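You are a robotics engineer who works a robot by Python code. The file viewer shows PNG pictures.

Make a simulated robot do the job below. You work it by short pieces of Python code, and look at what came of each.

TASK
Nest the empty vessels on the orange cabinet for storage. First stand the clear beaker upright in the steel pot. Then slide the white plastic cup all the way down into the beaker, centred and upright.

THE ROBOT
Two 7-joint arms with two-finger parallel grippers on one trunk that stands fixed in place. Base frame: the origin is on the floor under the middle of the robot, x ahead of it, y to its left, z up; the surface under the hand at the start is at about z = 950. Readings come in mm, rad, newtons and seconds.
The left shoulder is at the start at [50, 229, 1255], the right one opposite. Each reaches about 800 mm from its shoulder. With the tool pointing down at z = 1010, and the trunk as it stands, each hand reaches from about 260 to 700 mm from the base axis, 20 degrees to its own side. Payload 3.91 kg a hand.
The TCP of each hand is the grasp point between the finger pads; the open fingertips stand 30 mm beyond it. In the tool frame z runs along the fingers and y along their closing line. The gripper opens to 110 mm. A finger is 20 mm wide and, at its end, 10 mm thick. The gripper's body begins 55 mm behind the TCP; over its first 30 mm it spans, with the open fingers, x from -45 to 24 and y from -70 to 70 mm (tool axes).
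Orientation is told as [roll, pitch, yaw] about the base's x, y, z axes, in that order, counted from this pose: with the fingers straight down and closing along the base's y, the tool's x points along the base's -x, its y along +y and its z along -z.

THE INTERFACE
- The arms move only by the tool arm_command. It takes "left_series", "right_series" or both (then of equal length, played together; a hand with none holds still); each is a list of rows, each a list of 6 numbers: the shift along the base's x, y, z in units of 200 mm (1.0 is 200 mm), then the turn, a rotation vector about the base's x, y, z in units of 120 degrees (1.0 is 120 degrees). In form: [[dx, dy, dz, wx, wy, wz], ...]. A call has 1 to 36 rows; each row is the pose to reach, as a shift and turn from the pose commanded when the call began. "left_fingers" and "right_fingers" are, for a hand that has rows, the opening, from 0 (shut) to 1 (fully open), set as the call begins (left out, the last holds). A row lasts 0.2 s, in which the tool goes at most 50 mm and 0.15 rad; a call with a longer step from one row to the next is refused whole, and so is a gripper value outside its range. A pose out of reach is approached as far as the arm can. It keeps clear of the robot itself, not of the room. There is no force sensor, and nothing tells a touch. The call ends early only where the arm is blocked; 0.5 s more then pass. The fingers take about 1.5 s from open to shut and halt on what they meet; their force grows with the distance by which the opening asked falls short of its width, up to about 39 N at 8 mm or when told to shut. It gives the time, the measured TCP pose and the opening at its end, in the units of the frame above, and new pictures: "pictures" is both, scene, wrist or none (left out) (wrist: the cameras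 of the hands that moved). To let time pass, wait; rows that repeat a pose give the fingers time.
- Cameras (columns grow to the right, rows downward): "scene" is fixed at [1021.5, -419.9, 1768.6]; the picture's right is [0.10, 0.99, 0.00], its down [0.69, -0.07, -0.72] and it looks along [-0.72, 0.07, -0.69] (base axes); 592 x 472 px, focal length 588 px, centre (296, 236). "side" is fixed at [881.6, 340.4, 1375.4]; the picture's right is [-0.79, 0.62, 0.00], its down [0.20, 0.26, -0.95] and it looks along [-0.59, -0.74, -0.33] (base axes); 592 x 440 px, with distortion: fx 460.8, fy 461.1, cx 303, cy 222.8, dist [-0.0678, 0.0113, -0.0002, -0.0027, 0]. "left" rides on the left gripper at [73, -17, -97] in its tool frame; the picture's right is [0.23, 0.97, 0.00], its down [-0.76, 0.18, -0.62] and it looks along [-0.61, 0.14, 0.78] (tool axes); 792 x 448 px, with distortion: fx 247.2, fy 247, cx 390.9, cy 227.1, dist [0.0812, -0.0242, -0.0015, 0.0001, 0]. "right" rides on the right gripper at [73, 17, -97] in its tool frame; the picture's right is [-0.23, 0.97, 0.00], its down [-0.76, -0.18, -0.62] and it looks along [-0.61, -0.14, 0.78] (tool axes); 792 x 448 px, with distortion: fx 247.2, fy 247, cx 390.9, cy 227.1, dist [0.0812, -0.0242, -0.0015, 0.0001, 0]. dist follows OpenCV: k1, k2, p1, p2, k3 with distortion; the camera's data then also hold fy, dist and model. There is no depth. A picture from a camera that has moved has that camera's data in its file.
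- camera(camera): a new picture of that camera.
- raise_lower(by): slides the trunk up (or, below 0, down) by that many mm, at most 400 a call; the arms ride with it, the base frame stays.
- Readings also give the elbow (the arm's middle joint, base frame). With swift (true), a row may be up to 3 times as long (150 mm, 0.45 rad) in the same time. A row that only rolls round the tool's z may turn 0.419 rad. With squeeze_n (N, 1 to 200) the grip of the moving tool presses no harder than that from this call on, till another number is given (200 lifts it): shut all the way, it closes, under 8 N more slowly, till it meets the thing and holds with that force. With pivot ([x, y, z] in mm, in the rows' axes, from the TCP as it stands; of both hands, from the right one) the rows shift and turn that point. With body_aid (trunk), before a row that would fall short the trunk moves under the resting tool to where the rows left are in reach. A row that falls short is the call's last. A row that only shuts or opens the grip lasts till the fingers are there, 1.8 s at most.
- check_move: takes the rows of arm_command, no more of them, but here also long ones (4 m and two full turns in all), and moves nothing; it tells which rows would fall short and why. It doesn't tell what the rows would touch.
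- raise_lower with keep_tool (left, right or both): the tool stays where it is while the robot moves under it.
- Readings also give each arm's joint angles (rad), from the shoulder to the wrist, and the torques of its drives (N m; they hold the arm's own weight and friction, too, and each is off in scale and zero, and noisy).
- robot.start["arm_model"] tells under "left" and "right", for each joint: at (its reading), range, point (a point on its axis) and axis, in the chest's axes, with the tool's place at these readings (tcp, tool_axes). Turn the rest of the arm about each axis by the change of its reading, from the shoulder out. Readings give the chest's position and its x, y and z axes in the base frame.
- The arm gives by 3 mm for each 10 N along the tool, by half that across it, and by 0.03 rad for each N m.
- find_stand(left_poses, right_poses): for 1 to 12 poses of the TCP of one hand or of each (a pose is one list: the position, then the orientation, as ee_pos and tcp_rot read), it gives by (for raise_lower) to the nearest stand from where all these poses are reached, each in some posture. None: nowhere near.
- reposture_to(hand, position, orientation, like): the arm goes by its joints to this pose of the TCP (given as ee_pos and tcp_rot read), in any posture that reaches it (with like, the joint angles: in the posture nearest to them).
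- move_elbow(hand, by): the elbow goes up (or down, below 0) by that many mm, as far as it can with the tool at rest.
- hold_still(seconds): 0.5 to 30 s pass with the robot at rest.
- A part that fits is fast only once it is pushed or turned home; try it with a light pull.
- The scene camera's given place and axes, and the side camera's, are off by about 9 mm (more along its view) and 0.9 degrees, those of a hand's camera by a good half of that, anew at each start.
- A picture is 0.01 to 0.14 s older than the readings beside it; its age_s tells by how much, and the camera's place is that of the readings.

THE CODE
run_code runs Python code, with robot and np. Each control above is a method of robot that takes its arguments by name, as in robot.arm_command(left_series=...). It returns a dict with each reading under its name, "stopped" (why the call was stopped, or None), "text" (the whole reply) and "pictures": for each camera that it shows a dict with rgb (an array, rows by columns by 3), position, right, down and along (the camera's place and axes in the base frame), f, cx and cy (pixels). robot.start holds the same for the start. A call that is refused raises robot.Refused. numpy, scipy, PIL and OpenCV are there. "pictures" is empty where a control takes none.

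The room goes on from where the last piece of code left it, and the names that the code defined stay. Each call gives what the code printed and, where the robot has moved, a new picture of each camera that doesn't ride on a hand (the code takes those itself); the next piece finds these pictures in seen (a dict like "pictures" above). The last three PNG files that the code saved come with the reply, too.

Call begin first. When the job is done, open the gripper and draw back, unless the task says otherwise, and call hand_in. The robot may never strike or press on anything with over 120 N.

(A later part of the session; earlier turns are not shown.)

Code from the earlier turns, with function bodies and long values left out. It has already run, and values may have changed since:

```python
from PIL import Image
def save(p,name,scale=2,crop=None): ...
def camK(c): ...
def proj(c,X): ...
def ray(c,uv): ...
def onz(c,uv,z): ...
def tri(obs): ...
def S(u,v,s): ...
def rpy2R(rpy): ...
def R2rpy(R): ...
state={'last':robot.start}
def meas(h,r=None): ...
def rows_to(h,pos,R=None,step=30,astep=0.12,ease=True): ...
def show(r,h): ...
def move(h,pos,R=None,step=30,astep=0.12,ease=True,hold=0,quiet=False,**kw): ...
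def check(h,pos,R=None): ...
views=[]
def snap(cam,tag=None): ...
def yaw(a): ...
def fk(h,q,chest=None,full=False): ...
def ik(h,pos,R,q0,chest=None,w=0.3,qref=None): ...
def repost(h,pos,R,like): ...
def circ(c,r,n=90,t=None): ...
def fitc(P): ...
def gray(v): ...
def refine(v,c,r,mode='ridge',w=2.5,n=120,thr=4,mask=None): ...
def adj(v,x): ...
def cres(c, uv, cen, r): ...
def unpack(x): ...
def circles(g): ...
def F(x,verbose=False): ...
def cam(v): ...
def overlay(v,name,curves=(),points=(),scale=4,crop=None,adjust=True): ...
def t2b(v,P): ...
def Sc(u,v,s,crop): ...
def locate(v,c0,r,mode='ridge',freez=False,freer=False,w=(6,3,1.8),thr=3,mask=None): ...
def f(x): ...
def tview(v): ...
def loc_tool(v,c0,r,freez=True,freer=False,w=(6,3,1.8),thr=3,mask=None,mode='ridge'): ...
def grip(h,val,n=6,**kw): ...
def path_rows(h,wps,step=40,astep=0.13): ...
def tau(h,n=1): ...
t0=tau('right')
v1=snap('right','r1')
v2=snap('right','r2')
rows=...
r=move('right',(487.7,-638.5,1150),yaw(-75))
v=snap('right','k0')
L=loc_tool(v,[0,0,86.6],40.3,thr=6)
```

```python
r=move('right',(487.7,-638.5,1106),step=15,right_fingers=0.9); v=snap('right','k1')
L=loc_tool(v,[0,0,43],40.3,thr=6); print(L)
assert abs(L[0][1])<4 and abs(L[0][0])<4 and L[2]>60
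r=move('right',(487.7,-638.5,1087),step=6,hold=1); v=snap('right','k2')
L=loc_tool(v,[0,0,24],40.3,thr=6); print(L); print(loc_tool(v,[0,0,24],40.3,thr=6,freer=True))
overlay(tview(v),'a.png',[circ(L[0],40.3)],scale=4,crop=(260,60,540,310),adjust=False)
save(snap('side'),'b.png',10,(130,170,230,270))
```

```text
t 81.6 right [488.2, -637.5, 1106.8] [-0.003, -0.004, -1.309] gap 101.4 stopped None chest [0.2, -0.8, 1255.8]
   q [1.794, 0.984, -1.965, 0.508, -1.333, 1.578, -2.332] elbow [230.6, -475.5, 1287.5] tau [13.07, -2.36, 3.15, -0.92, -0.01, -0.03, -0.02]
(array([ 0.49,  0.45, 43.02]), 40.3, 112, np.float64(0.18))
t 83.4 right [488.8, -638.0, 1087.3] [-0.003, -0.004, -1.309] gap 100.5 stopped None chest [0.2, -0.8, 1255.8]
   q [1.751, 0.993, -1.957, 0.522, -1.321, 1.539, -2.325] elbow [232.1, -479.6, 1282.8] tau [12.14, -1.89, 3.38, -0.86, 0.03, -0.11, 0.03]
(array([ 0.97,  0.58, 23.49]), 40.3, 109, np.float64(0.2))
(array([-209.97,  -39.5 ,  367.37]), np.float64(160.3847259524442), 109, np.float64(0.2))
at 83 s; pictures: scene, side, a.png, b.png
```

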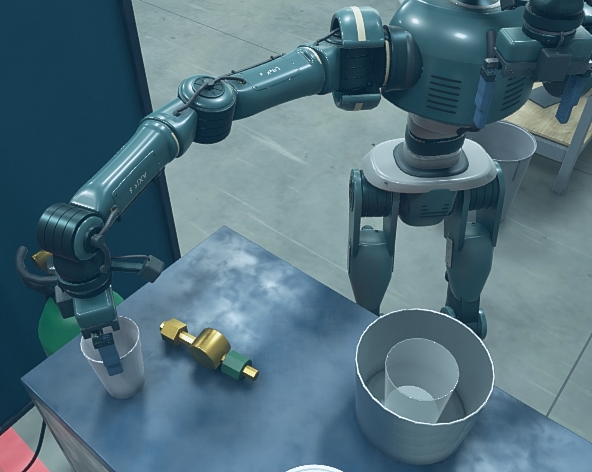

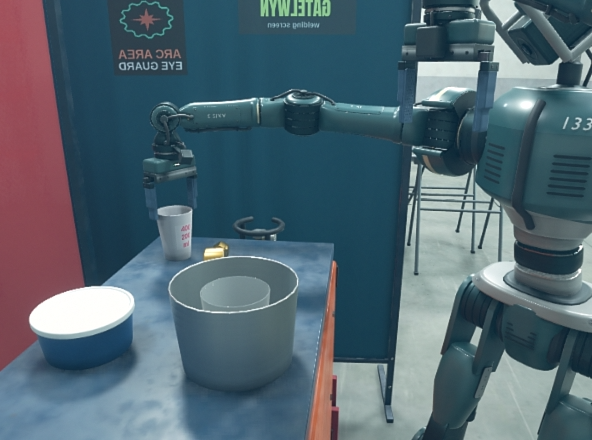

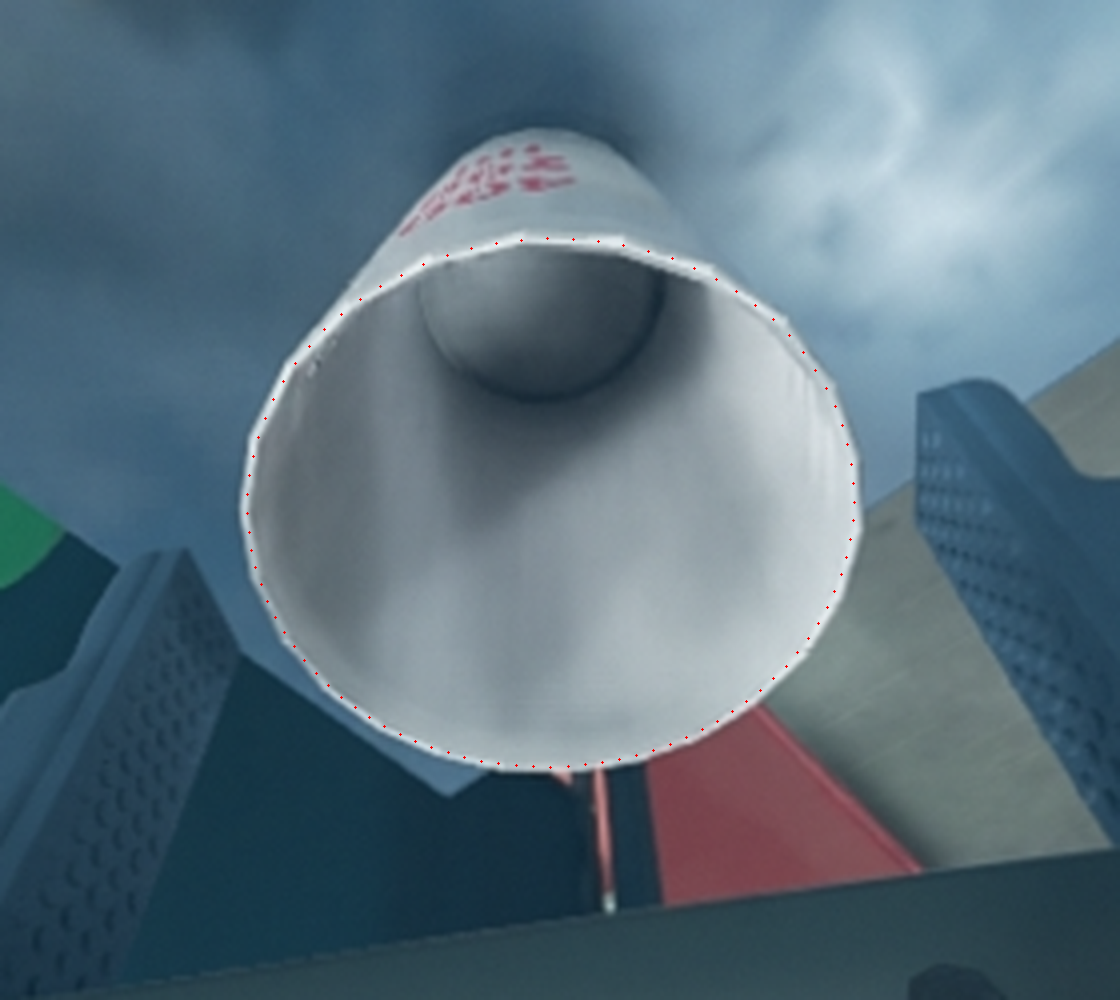

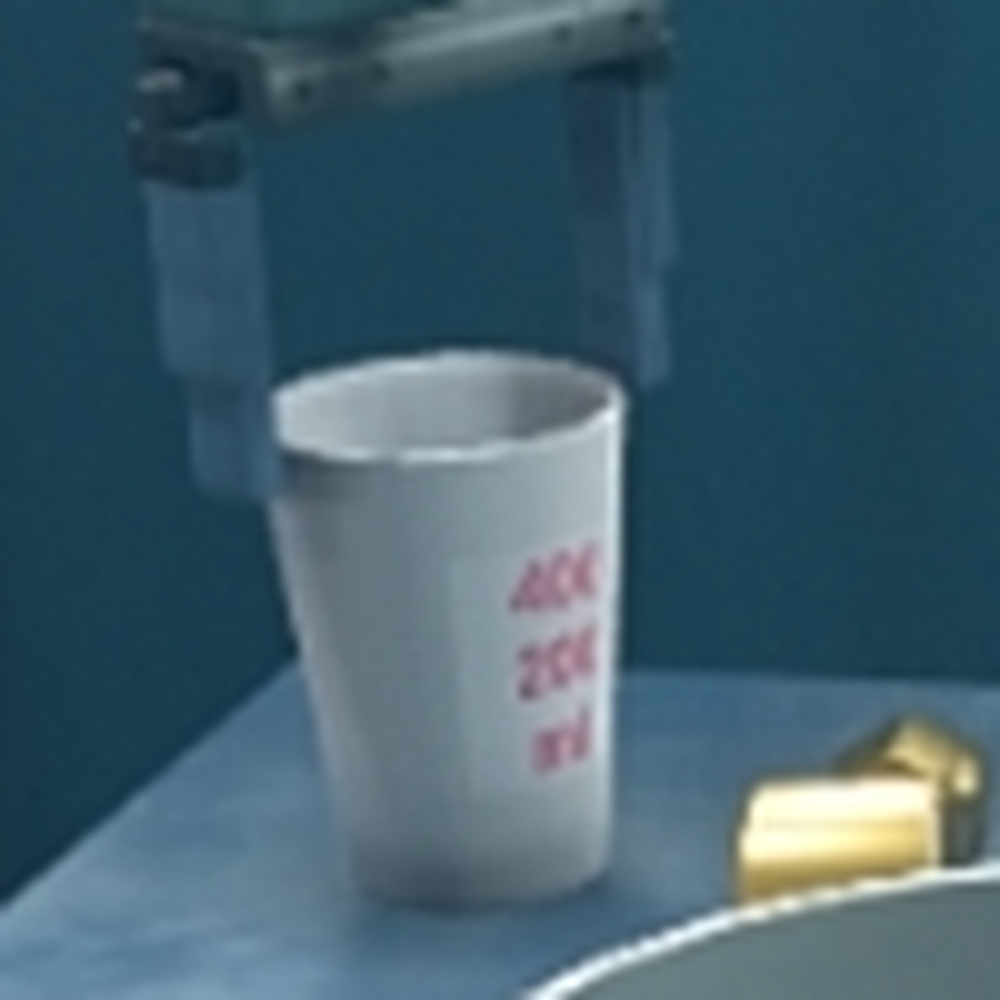

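```python
r=move('right',(488.0,-637.7,1087),hold=1,right_fingers=0.8)
r=grip('right',0.6,n=8,squeeze_n=6); v=snap('right','k3'); print(loc_tool(v,[0,0,23.5],40.3,thr=6))
r=move('right',(488.0,-637.7,1095),step=3,hold=2); v=snap('right','k4'); print(loc_tool(v,[0,0,23.5],40.3,thr=6),loc_tool(v,[0,0,138],28.6,mode='edge',freez=False))
r=robot.hold_still(seconds=4); state['last']=r; show(r,'right')
v=snap('right','k5'); L=loc_tool(v,[0,0,23.5],40.3,thr=6); print(L,loc_tool(v,[0,0,138],28.6,mode='edge',freez=False))
overlay(tview(v),'a.png',[circ([0,0,23.5],40.3)],scale=4,crop=(260,60,540,310),adjust=False)
save(snap('side'),'b.png',10,(130,170,230,270))
```

```text
t 84.3 right [488.8, -637.5, 1087.0] [-0.003, -0.004, -1.311] gap 88.8 stopped None chest [0.2, -0.8, 1255.8]
   q [1.752, 0.995, -1.957, 0.529, -1.323, 1.539, -2.321] elbow [233.5, -478.8, 1284.3] tau [12.05, -2.8, 3.5, -1.27, 0.07, 0.0, -0.06]
t 86.7 right [488.3, -637.6, 1087.1] [-0.003, -0.004, -1.311] gap 80.0 stopped None chest [0.2, -0.8, 1255.8]
   q [1.751, 0.995, -1.957, 0.529, -1.323, 1.539, -2.321] elbow [233.5, -478.8, 1284.3] tau [12.6, -2.27, 3.36, -1.09, 0.02, -0.06, -0.01]
(array([-0.1 , -0.3 , 24.09]), 40.3, 98, np.float64(0.31))
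t 88.2 right [488.5, -636.8, 1093.9] [-0.003, -0.004, -1.309] gap 80.1 stopped None chest [0.3, -0.8, 1255.8]
   q [1.768, 0.99, -1.957, 0.522, -1.33, 1.555, -2.323] elbow [234.3, -476.9, 1287.0] tau [12.88, -2.06, 3.34, -1.03, 0.01, -0.05, -0.01]
(array([-0.1 , -0.27, 24.12]), 40.3, 98, np.float64(0.34)) (array([  0.79,  -0.01, 138.  ]), 28.6, 100, np.float64(0.46))
t 92.2 right [488.3, -637.0, 1093.9] [-0.003, -0.004, -1.311] gap 79.8 stopped None chest [0.2, -0.8, 1255.8]
   q [1.768, 0.991, -1.957, 0.522, -1.33, 1.555, -2.323] elbow [234.3, -476.9, 1287.0] tau [12.54, -2.56, 3.33, -1.04, 0.02, -0.03, -0.02]
(array([-0.09, -0.26, 24.1 ]), 40.3, 99, np.float64(0.31)) (array([  0.78,  -0.12, 138.  ]), 28.6, 101, np.float64(0.46))
at 92 s; pictures: scene, side, a.png, b.png
```

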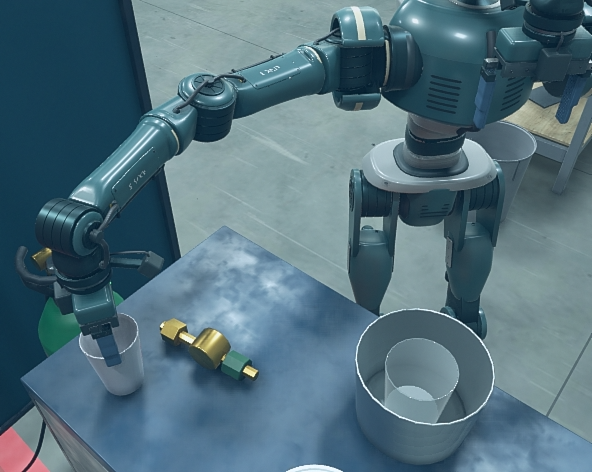

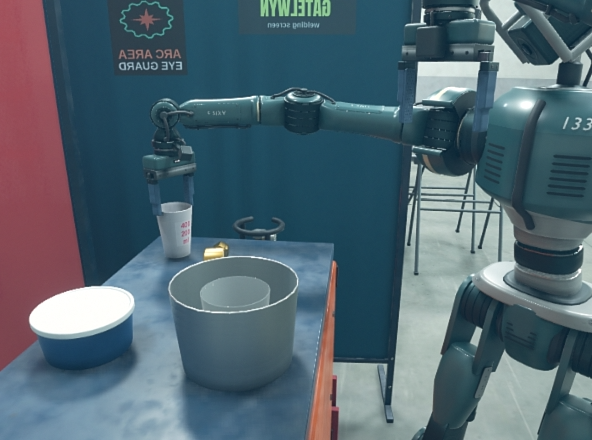

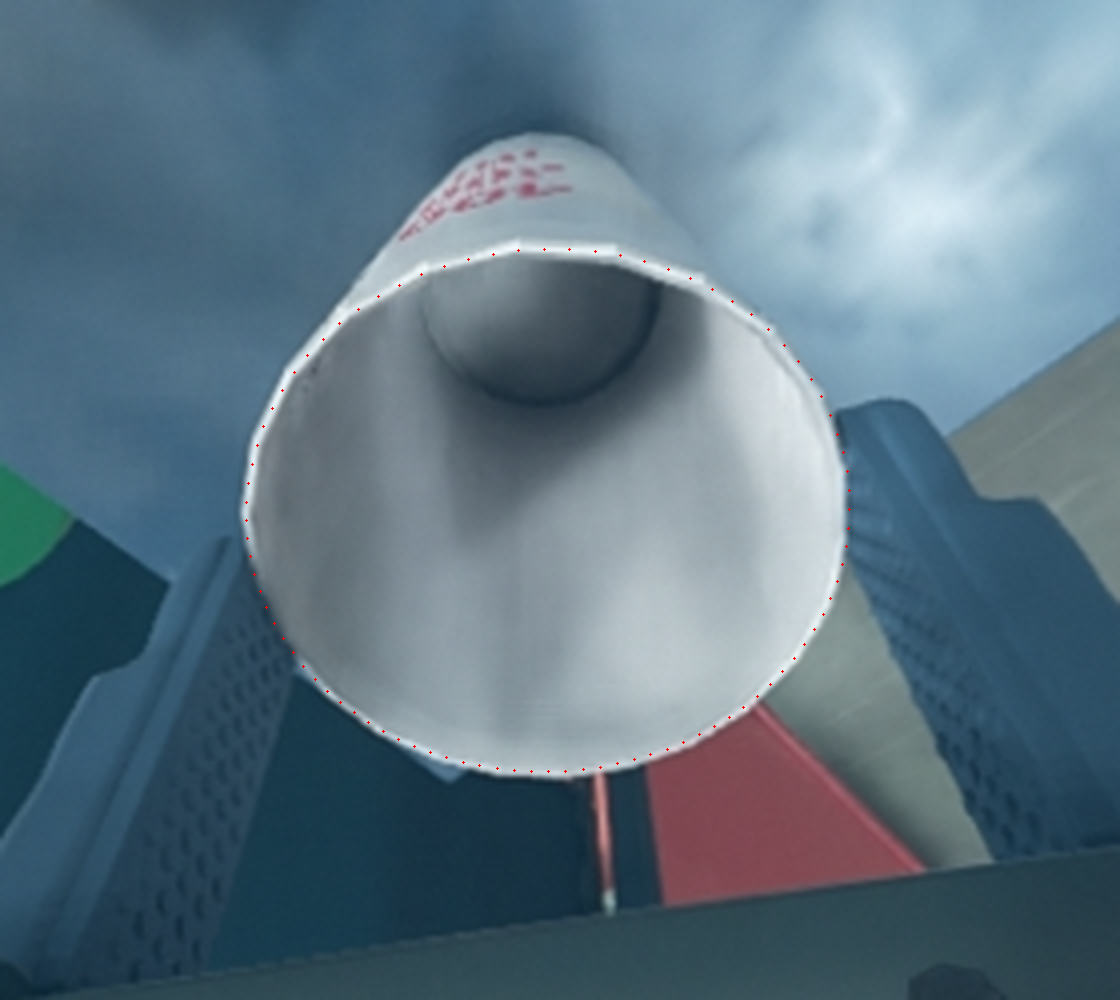

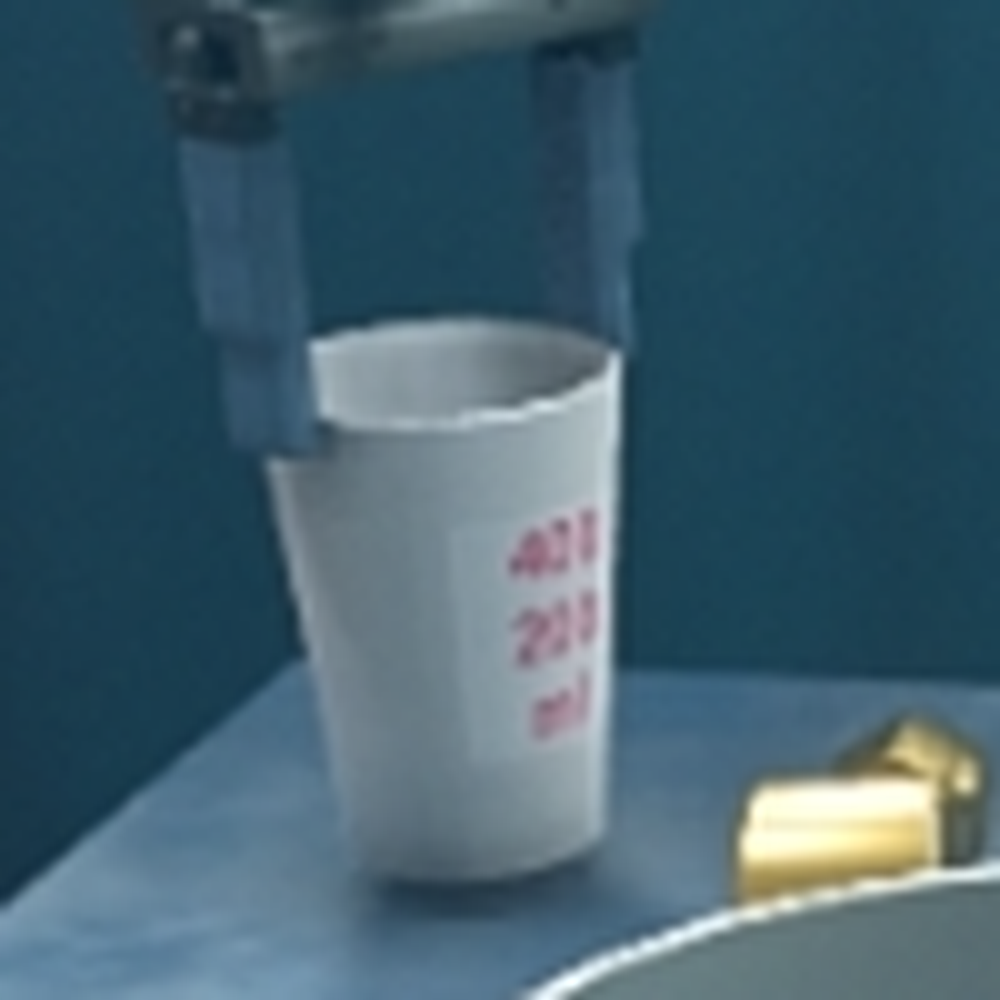

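```python
rows=path_rows('right',[((488,-637.7,1150),None),((505,-470,1250),yaw(-60)),((584,-199,1250),yaw(-40)),((584,-199,1088),None)])
t=robot.check_move(right_series=rows)['text']; print(t); assert 'every row' in t
def chk(tag):
    v=snap('right',tag); L=loc_tool(v,[0,0,24],40.3,thr=6); B=loc_tool(v,[0,0,138],28.6,mode='edge',freez=False); print(tag,L,B); return v,L,B
r=move('right',(488,-637.7,1150),step=12); v,L,B=chk('k6'); assert L[0][2]<25.2 and not r['stopped']
r=move('right',(505,-470,1250),yaw(-60),step=16); v,L,B=chk('k7'); assert L[0][2]<25.2 and not r['stopped']
r=move('right',(584,-199,1250),yaw(-40),step=18); v,L,B=chk('k8')
save(v,'a.png',2)
```

```text
every row is in reach
t 94.2 right [488.3, -638.2, 1151.9] [-0.003, -0.004, -1.309] gap 79.9 stopped None chest [0.2, -0.8, 1255.8]
   q [1.868, 0.939, -1.955, 0.428, -1.372, 1.67, -2.367] elbow [241.3, -469.1, 1306.8] tau [13.03, -4.22, 2.79, -0.96, -0.02, -0.03, -0.02]
k6 (array([-0.08, -0.27, 24.12]), 40.3, 97, np.float64(0.31)) (array([  0.72,  -0.27, 138.  ]), 28.6, 97, np.float64(0.58))
t 98.2 right [505.4, -471.4, 1249.5] [-0.001, 0.001, -1.047] gap 79.6 stopped None chest [0.5, -0.4, 1254.6]
   q [2.18, 0.949, -1.981, 1.058, -1.321, 1.826, -2.026] elbow [217.0, -470.7, 1359.9] tau [12.91, -6.12, 5.8, -1.17, 0.11, 0.03, 0.03]
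k7 (array([-0.04, -0.27, 24.16]), 40.3, 98, np.float64(0.33)) (array([  0.89,   0.08, 138.  ]), 28.6, 104, np.float64(0.38))
t 103.1 right [583.5, -198.9, 1249.3] [0.005, -0.001, -0.698] gap 79.6 stopped None chest [-0.3, -0.2, 1255.4]
   q [2.016, 0.382, -1.831, 0.909, -1.194, 1.756, -1.934] elbow [318.7, -325.1, 1378.9] tau [16.91, -0.54, 4.91, -1.26, 0.03, -0.07, 0.03]
k8 (array([-0.28, -0.28, 25.04]), 40.3, 82, np.float64(0.39)) (array([  0.7 ,   0.59, 138.  ]), 28.6, 106, np.float64(0.39))
at 103 s; pictures: scene, side, a.png
```

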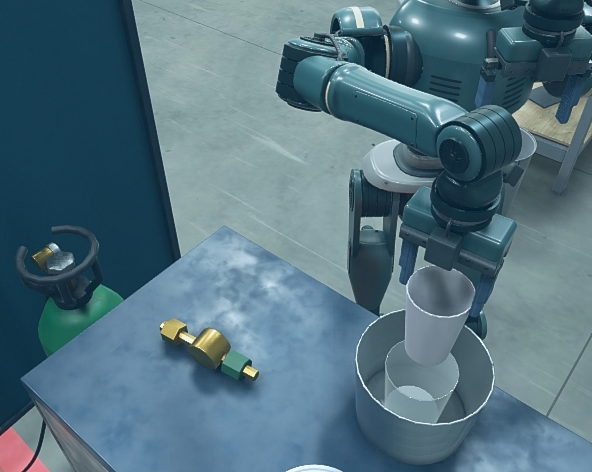

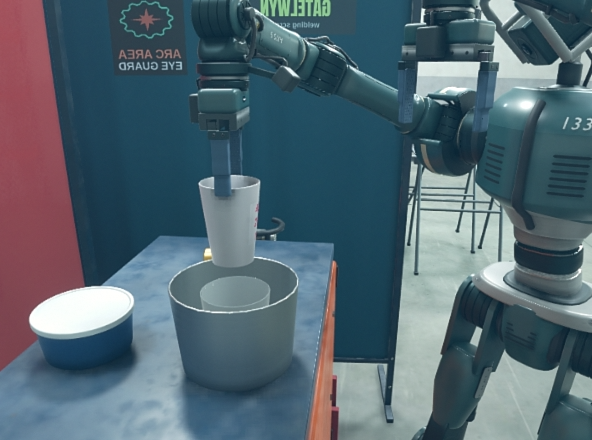

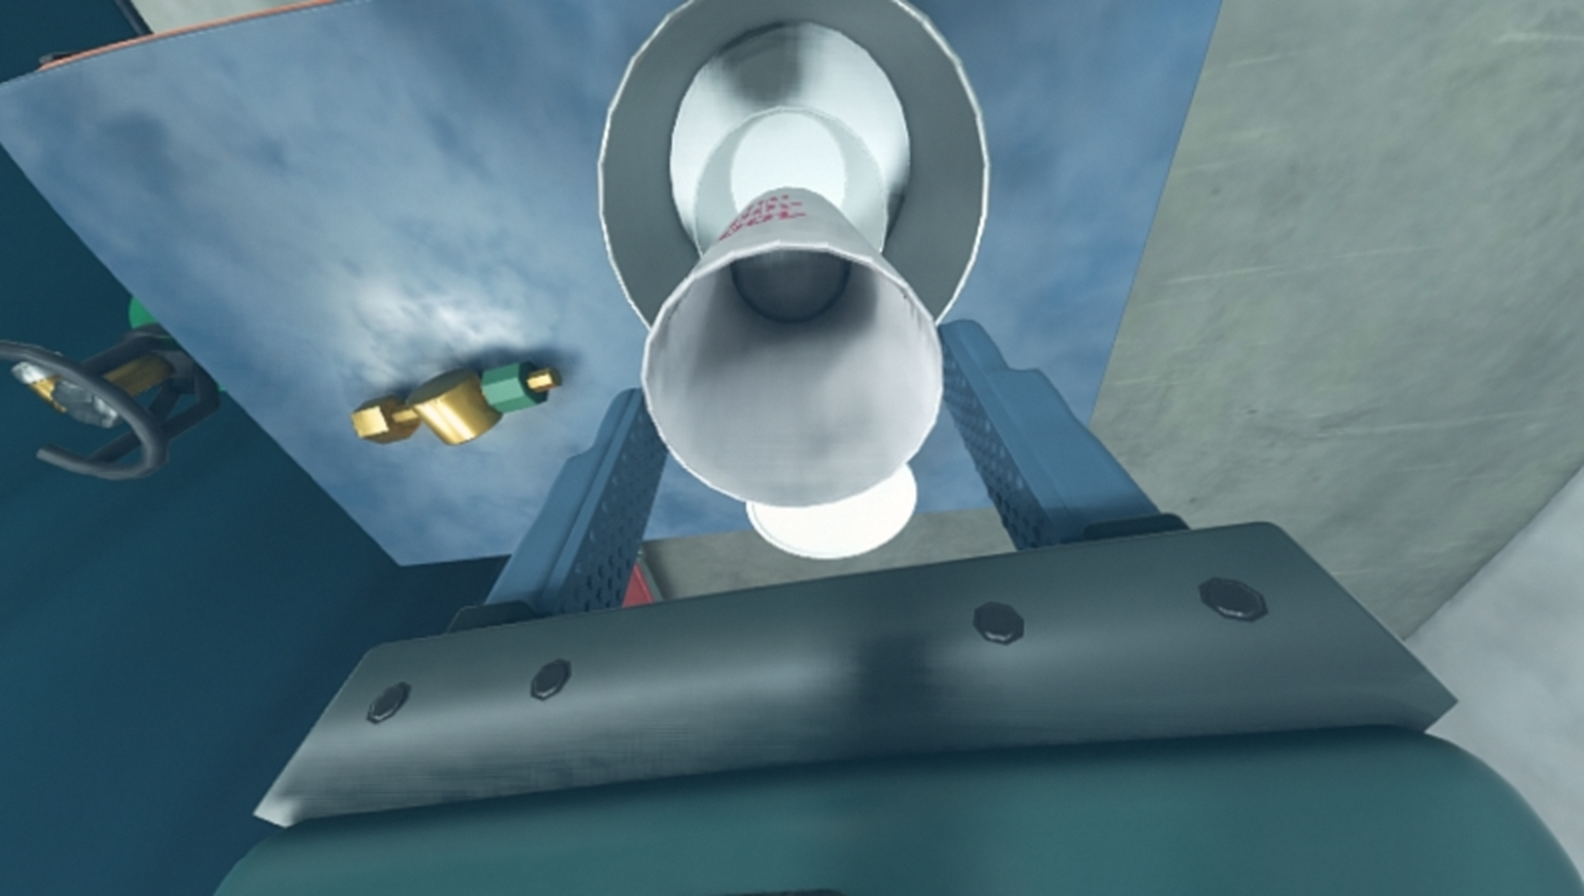

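```python
W={w['tag']:w for w in views if w['cam']=='right'}
a=np.hstack([np.array(Image.fromarray(W[t]['rgb']).crop((310,80,490,270)).resize((720,760),Image.LANCZOS)) for t in('k7','k8')])
a[::40,::4]=(255,0,0); a[::4,::40]=(255,0,0); Image.fromarray(a).save('a.png')
for t in ('k5','k7','k8'):
    print(t,loc_tool(W[t],[0,0,23.5],41.2,mode='edge',w=(2,1.5),thr=10,mask=lambda p:p[1]>165))
print('beaker side',locate(dict(seen['side'],cam='side'),[584,-199,1063],50.4,w=(2,1.5),thr=3))
print('beaker scene',locate(dict(seen['scene'],cam='scene'),[584,-199,1063],50.4,w=(2,1.5),thr=3,mask=lambda p:p[1]>366))
for t in ('r0','r1','r2'): print(t,locate(W[t],[584,-199,1063],50.4,w=(3,1.8)))
overlay(tview(W['k8']),'b.png',[circ([0,0,189.3],50.4),circ([0,0,171.7],92.8)],scale=5,crop=(290,0,510,180),adjust=False)
```

```text
k5 (array([-1.86, -0.62, 25.13]), 41.2, 70, np.float64(0.28))
k7 (array([-2.59, -0.49, 25.93]), 41.2, 73, np.float64(0.2))
k8 (array([-1.66, -0.45, 25.58]), 41.2, 76, np.float64(0.31))
beaker side (array([ 582.64, -201.64, 1063.  ]), 50.4, 68, np.float64(0.37))
beaker scene (array([ 581.47, -199.66, 1063.  ]), 50.4, 42, np.float64(0.13))
r0 (array([ 582.78, -199.94, 1063.  ]), 50.4, 56, np.float64(0.45))
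r1 (array([ 583.76, -199.94, 1063.  ]), 50.4, 72, np.float64(0.31))
r2 (array([ 583.16, -201.09, 1063.  ]), 50.4, 86, np.float64(0.26))
at 103 s; pictures: a.png, b.png
```

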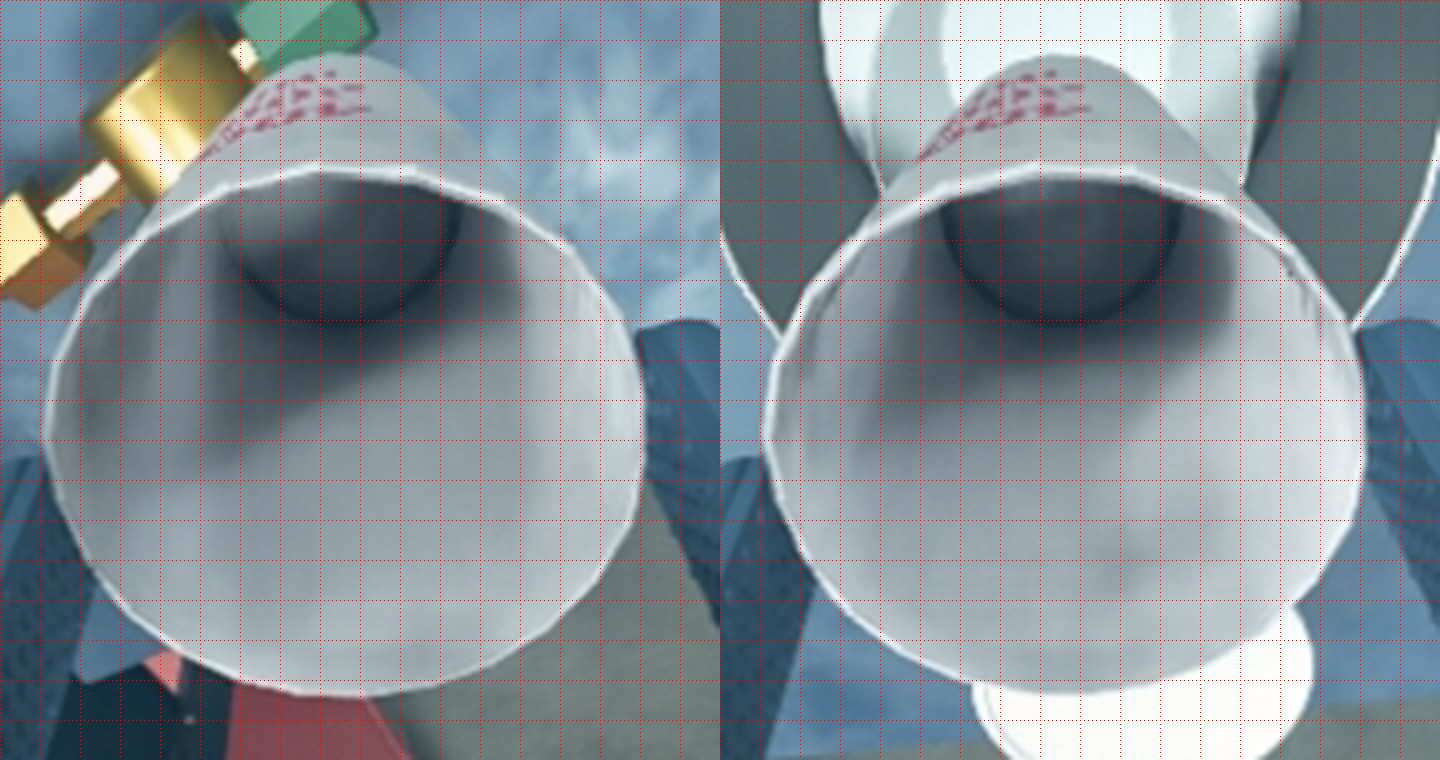

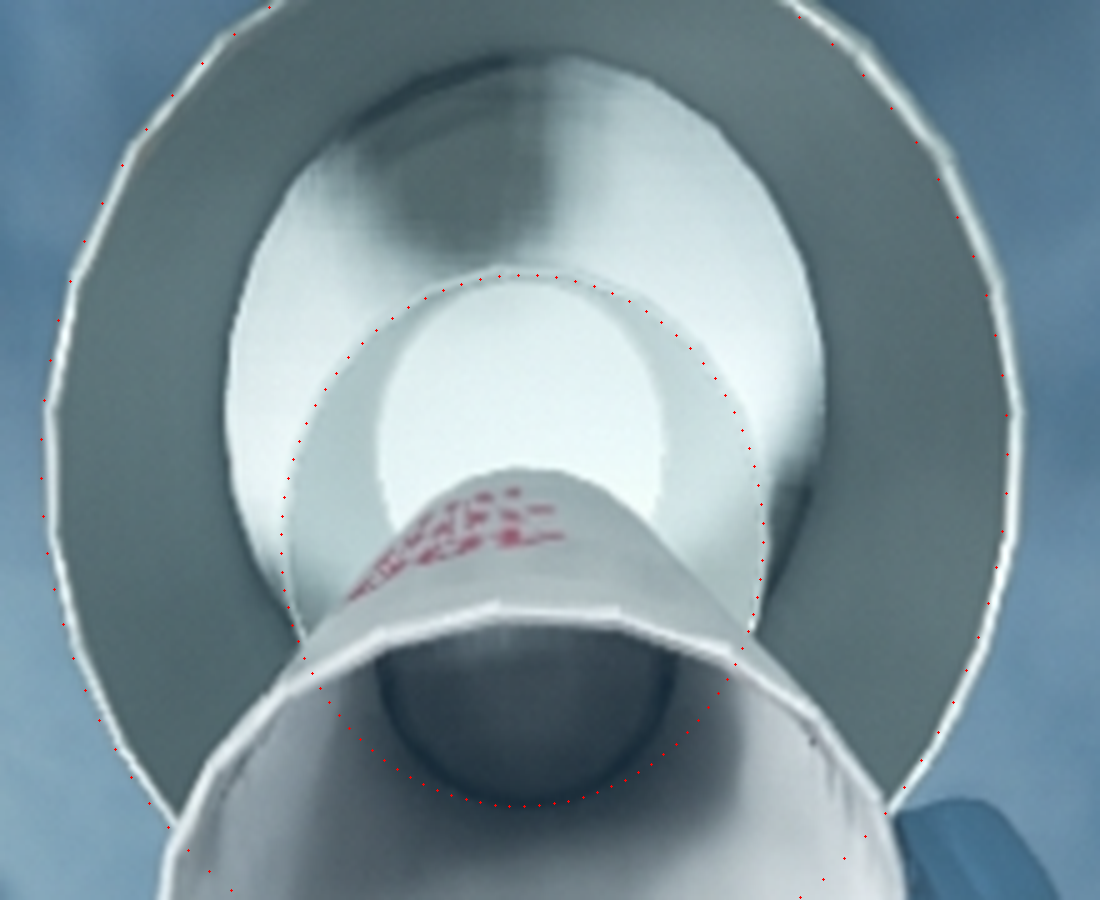

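```python
r=move('right',(583.6,-199.6,1170),step=12); v1=snap('right','i1')
overlay(tview(v1),'a.png',[circ([0,0,1170-1060.7],50.4)],scale=5,crop=(290,40,510,270),adjust=False)
print(loc_tool(v1,[0,0,109.3],50.4,freez=False,w=(3,1.8),mask=lambda p:p[1]<135))
r=move('right',(583.6,-199.6,1108),step=10); v2=snap('right','i2')
print(loc_tool(v2,[0,0,47.3],50.4,freez=False,w=(3,1.8),mask=lambda p:p[1]<190))
overlay(tview(v2),'b.png',[circ([0,0,1108-1060.7],50.4)],scale=5,crop=(290,40,510,270),adjust=False)
```

```text
t 105.5 right [583.0, -199.1, 1169.2] [0.005, -0.001, -0.698] gap 79.6 stopped None chest [0.7, -0.3, 1254.9]
   q [1.922, 0.452, -1.885, 1.077, -1.222, 1.587, -1.866] elbow [321.0, -349.1, 1345.5] tau [16.55, -0.28, 5.45, -1.38, -0.01, -0.11, 0.01]
(array([ -0.13,   0.06, 109.3 ]), 50.4, 28, np.float64(0.23))
t 108.0 right [583.2, -198.9, 1107.6] [0.005, -0.001, -0.698] gap 79.6 stopped None chest [0.6, -0.3, 1254.9]
   q [1.824, 0.475, -1.906, 1.134, -1.274, 1.473, -1.836] elbow [325.9, -352.9, 1320.6] tau [16.65, -0.05, 5.75, -1.08, -0.04, -0.1, 0.02]
(array([-0.46,  0.02, 47.3 ]), 50.4, 47, np.float64(0.38))
at 108 s; pictures: scene, side, a.png, b.png
```

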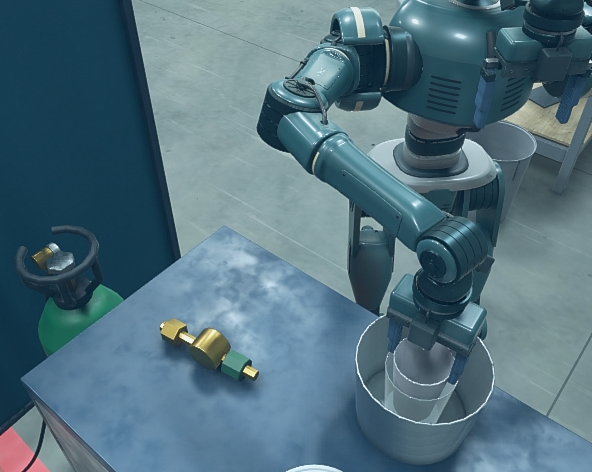

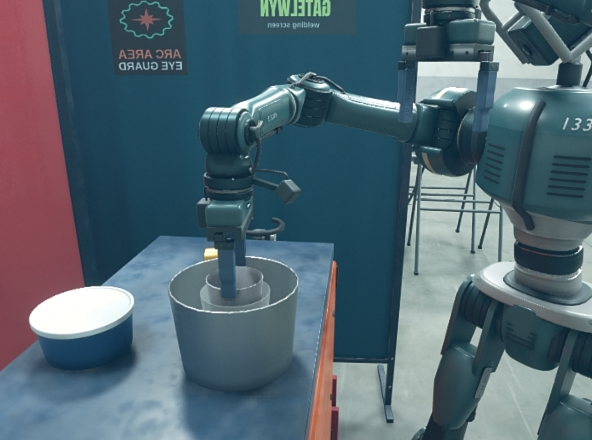

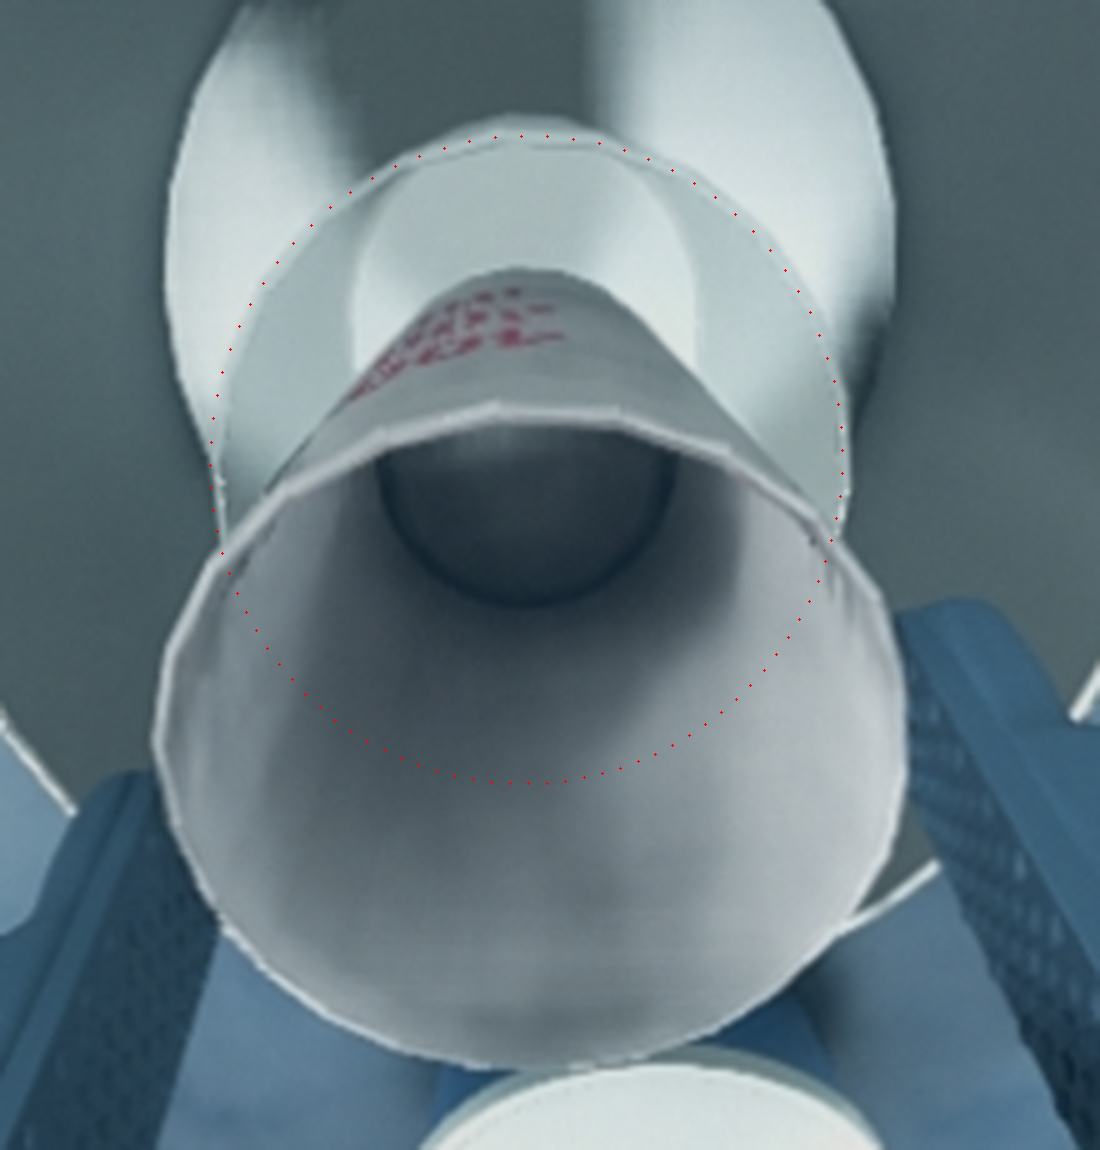

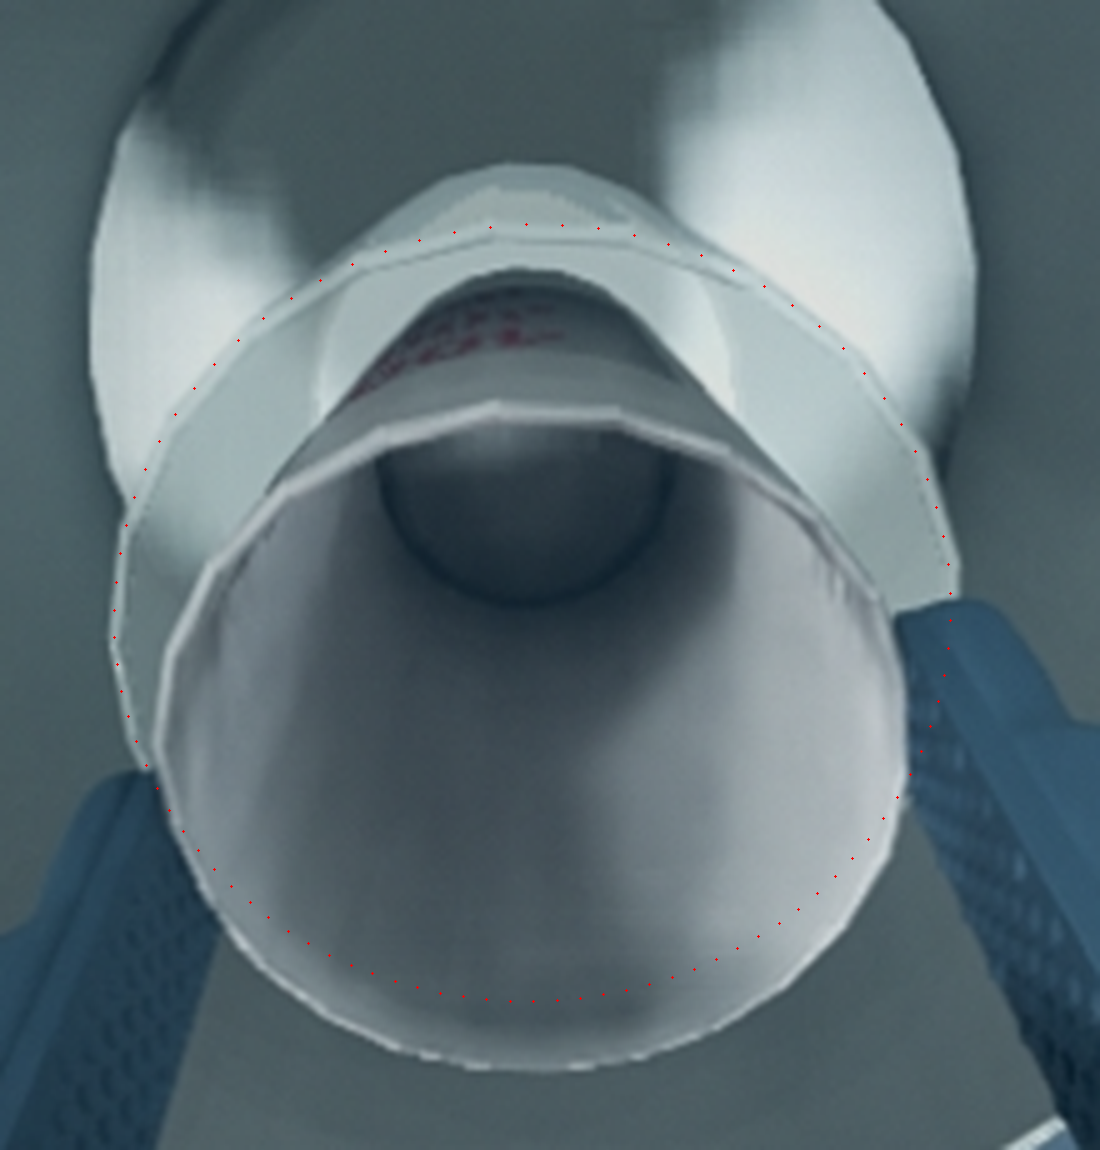

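```python
xy=(584.0,-199.9)
r=move('right',(*xy,1099),step=4,hold=1,quiet=True); t0=tau('right'); print(1099,r['right_ee_pos'],t0)
for z in (1097,1095.5,1094.3,1093.2,1092.2,1091.2,1090.2):
    r=move('right',(*xy,z),step=3,hold=2,quiet=True); v=snap('right','e%d'%z)
    L=loc_tool(v,[0,0,24],40.3,w=(3,1.8),thr=5); t=tau('right')
    B=loc_tool(v,[0,0,z-1060.7],50.4,freez=False,w=(3,1.8),mask=lambda p:p[1]<190)
    print(z,r['right_ee_pos'],r['right_finger_gap'],t,L[0],B[0])
    if t[0]<15.9: print('touch'); break
overlay(tview(v),'a.png',[circ([0,0,z-1060.7],50.4)],scale=5,crop=(280,40,520,280),adjust=False)
save(snap('side'),'b.png',10,(180,230,290,330)); save(snap('scene'),'c.png',8,(360,320,490,450))
```

```text
1099 [584.5, -199.4, 1098.3] [16.3  -1.04  5.88 -1.65  0.04 -0.05 -0.04]
1097 [583.8, -200.2, 1097.3] 79.6 [16.86 -0.26  5.73 -1.28  0.01 -0.05 -0.01] [-0.16 -0.28 23.96] [ 0.07  0.87 36.3 ]
1095.5 [583.0, -198.6, 1095.7] 79.6 [16.64 -0.12  5.76 -1.32  0.01 -0.06 -0.02] [-0.09 -0.22 23.69] [ 0.14  0.84 34.8 ]
1094.3 [583.0, -198.6, 1095.5] 79.6 [15.6  -0.96  5.12 -1.29  0.04  0.03 -0.01] [-0.08 -0.24 23.64] [ 0.33  0.93 33.6 ]
touch
at 112 s; pictures: scene, side, a.png, b.png, c.png
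```

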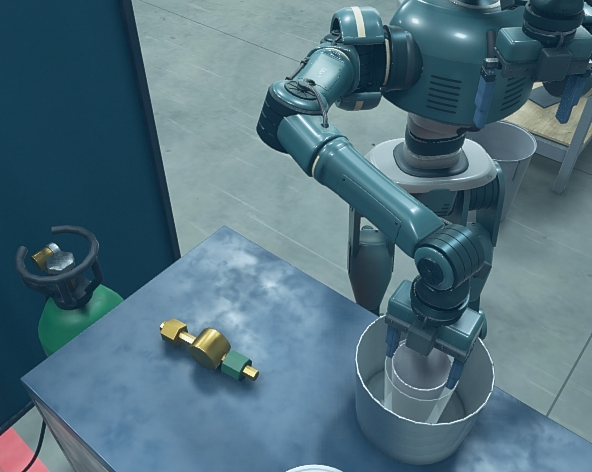

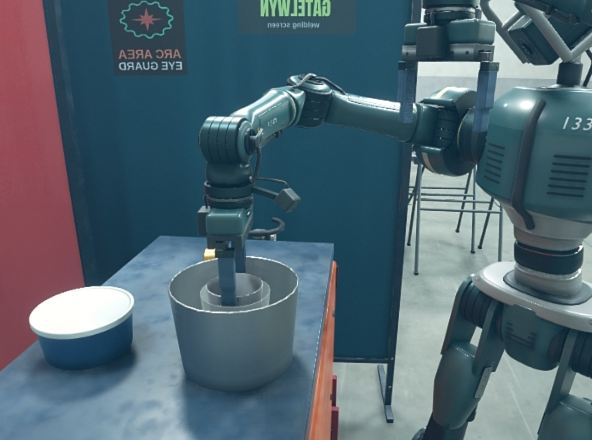

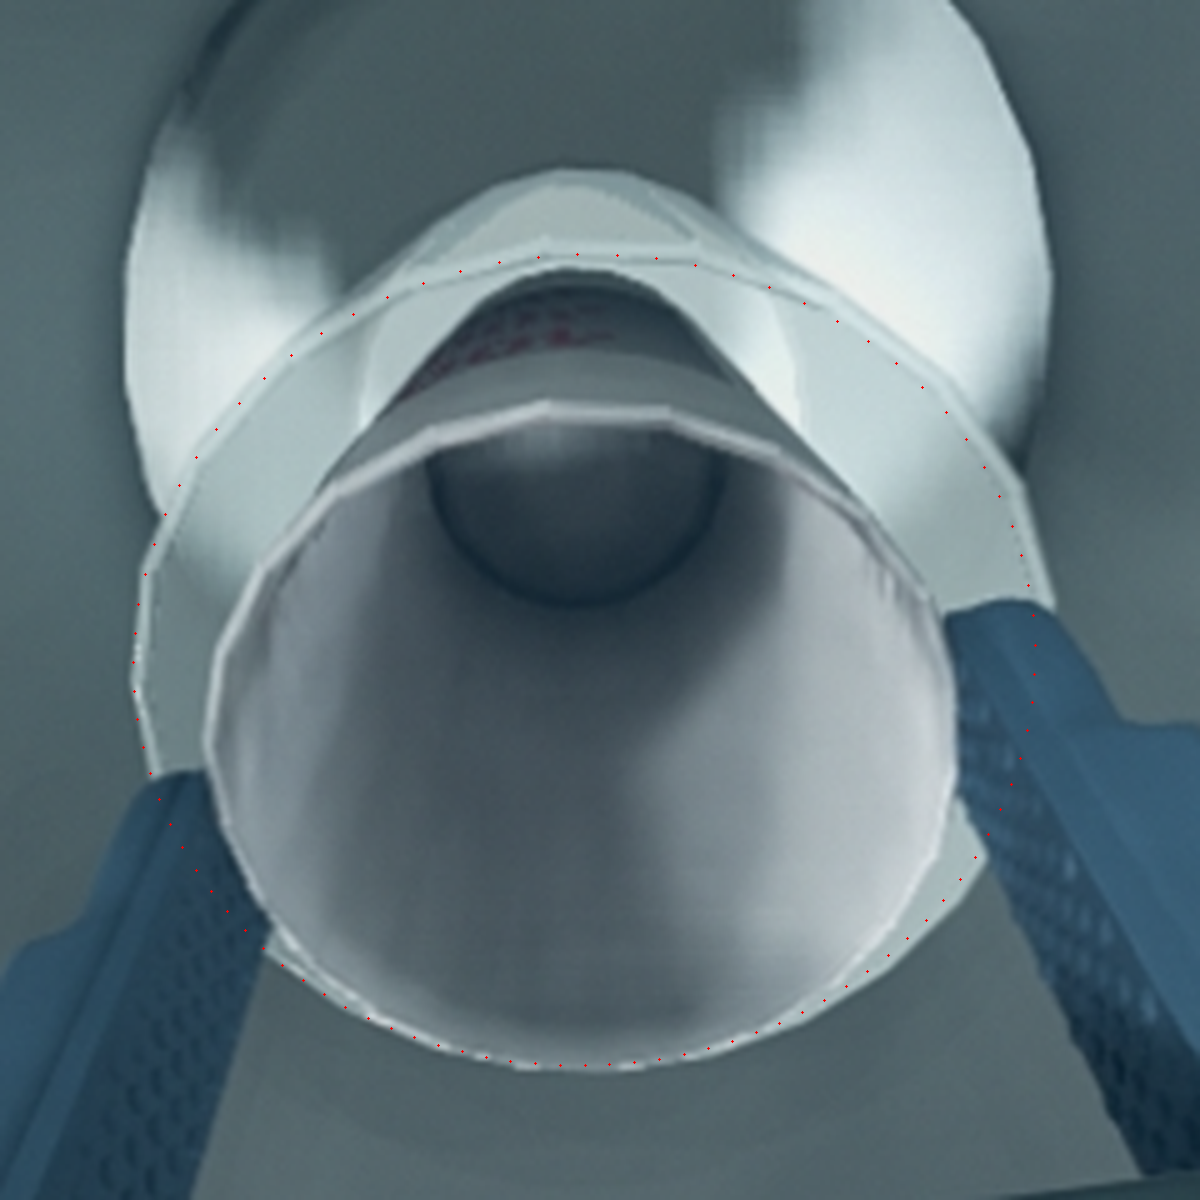

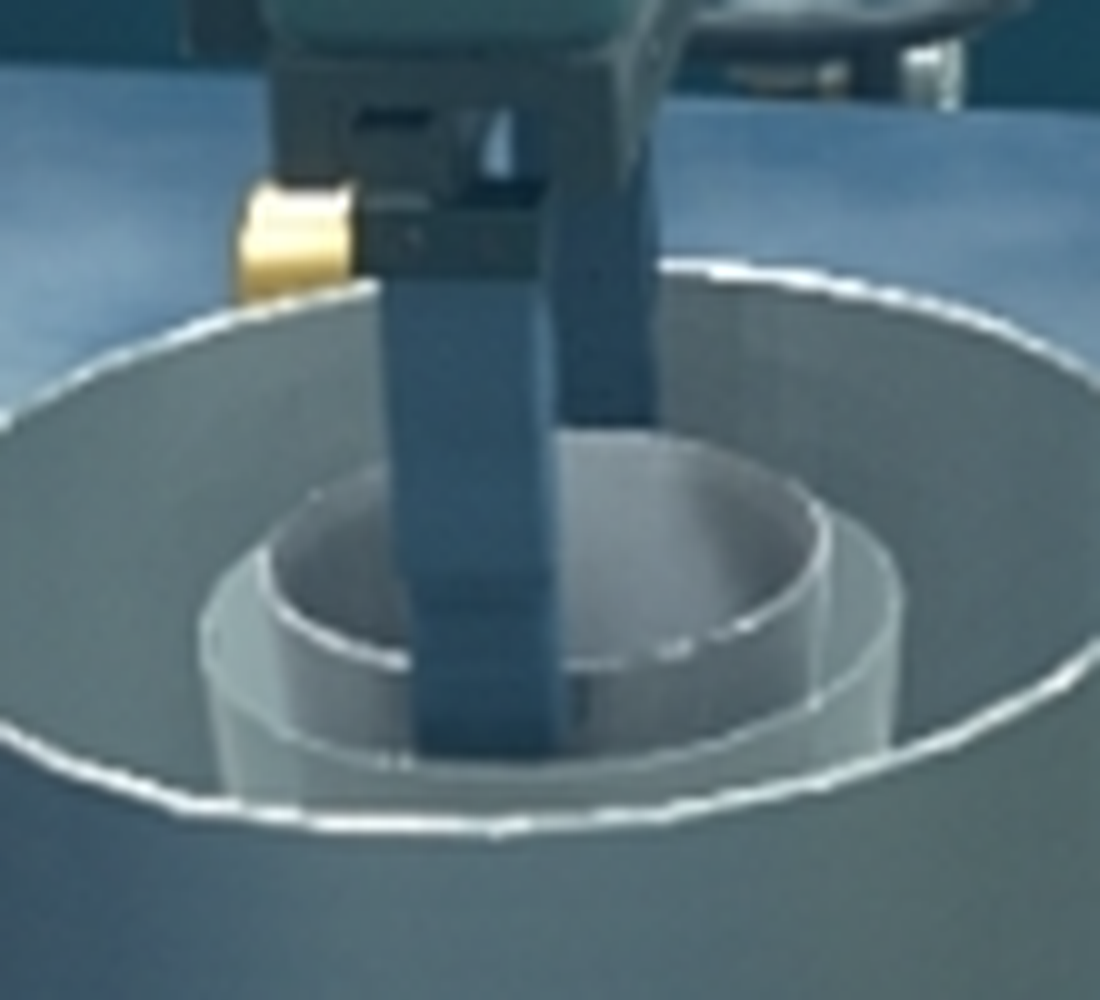

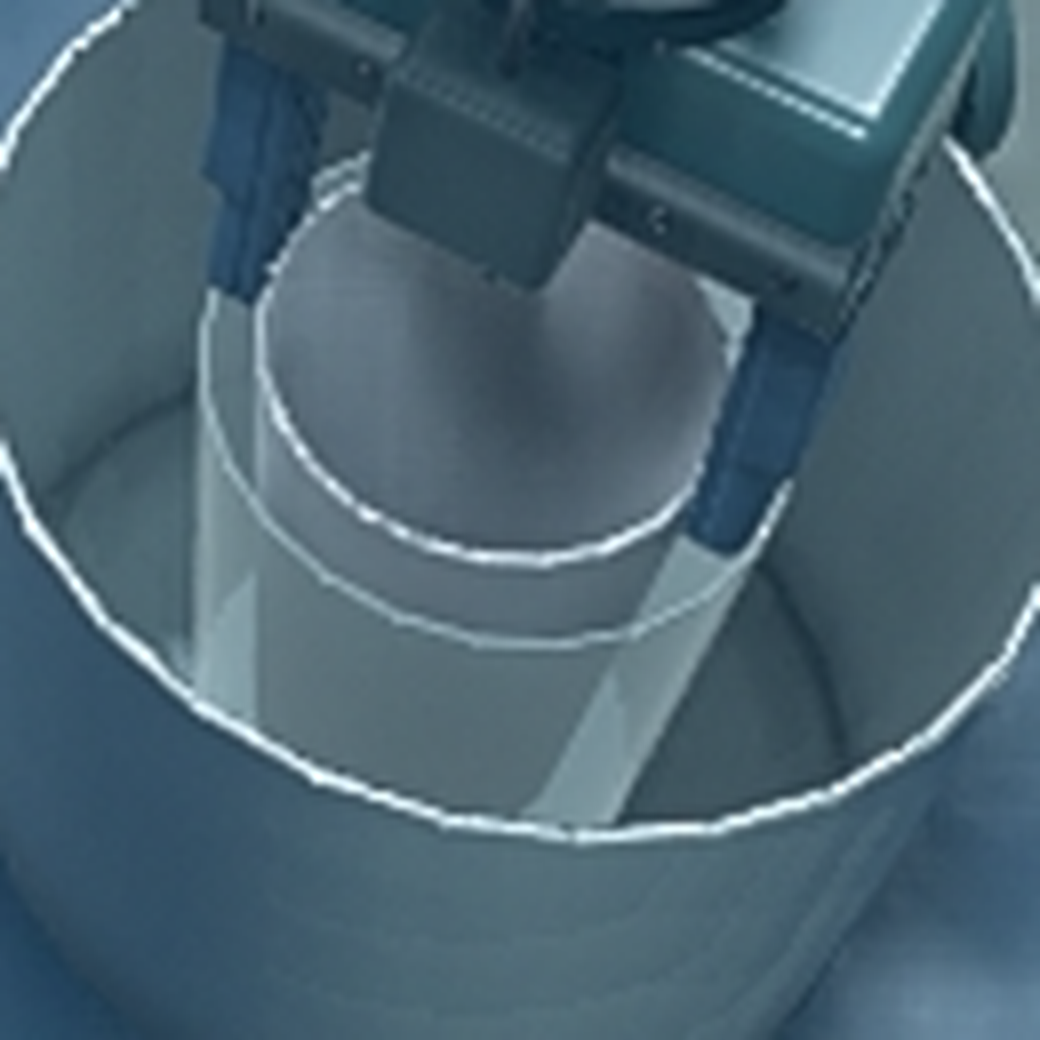

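```python
r=move('right',(*xy,1098),step=3,hold=1,quiet=True)
xy=(584.6,-199.0)
r=move('right',(*xy,1098),step=3,hold=2,quiet=True); print(r['right_ee_pos'],tau('right'))
for z in (1096,1094.8,1093.8,1092.8):
    r=move('right',(*xy,z),step=3,hold=2,quiet=True); v=snap('right','f%d'%z)
    L=loc_tool(v,[0,0,24],40.3,w=(3,1.8),thr=5); t=tau('right')
    B=loc_tool(v,[0,0,34],50.4,freez=True,w=(3,1.8),mask=lambda p:p[1]<190)
    print(z,r['right_ee_pos'],r['right_finger_gap'],t,L[0],B[0])
    if t[0]<15.0: print('touch'); break
overlay(tview(v),'a.png',[circ([0,0,34],50.4)],scale=5,crop=(280,40,520,280),adjust=False)
```

```text
[584.4, -199.2, 1098.6] [16.7  -0.64  5.67 -1.29 -0.04 -0.14 -0.02]
1096 [584.4, -199.0, 1095.3] 79.6 [16.85 -0.46  5.74 -1.35  0.02 -0.03 -0.02] [-0.14 -0.28 23.89] [ 0.78 -0.2  33.98]
1094.8 [584.2, -199.8, 1095.6] 79.6 [16.53 -0.25  5.57 -1.32  0.   -0.05 -0.01] [-0.06 -0.21 23.58] [ 0.68 -0.27 33.12]
1093.8 [584.2, -199.7, 1095.5] 79.6 [15.46 -0.95  4.95 -1.25  0.03 -0.01  0.  ] [-0.08 -0.26 23.57] [ 0.61 -0.38 33.13]
1092.8 [584.2, -199.4, 1095.2] 79.7 [14.57 -0.27  4.65 -0.94  0.03 -0.01 -0.01] [ 0.08 -0.09 22.9 ] [ 0.51 -0.73 32.85]
touch
at 116 s; pictures: scene, side, a.png
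```

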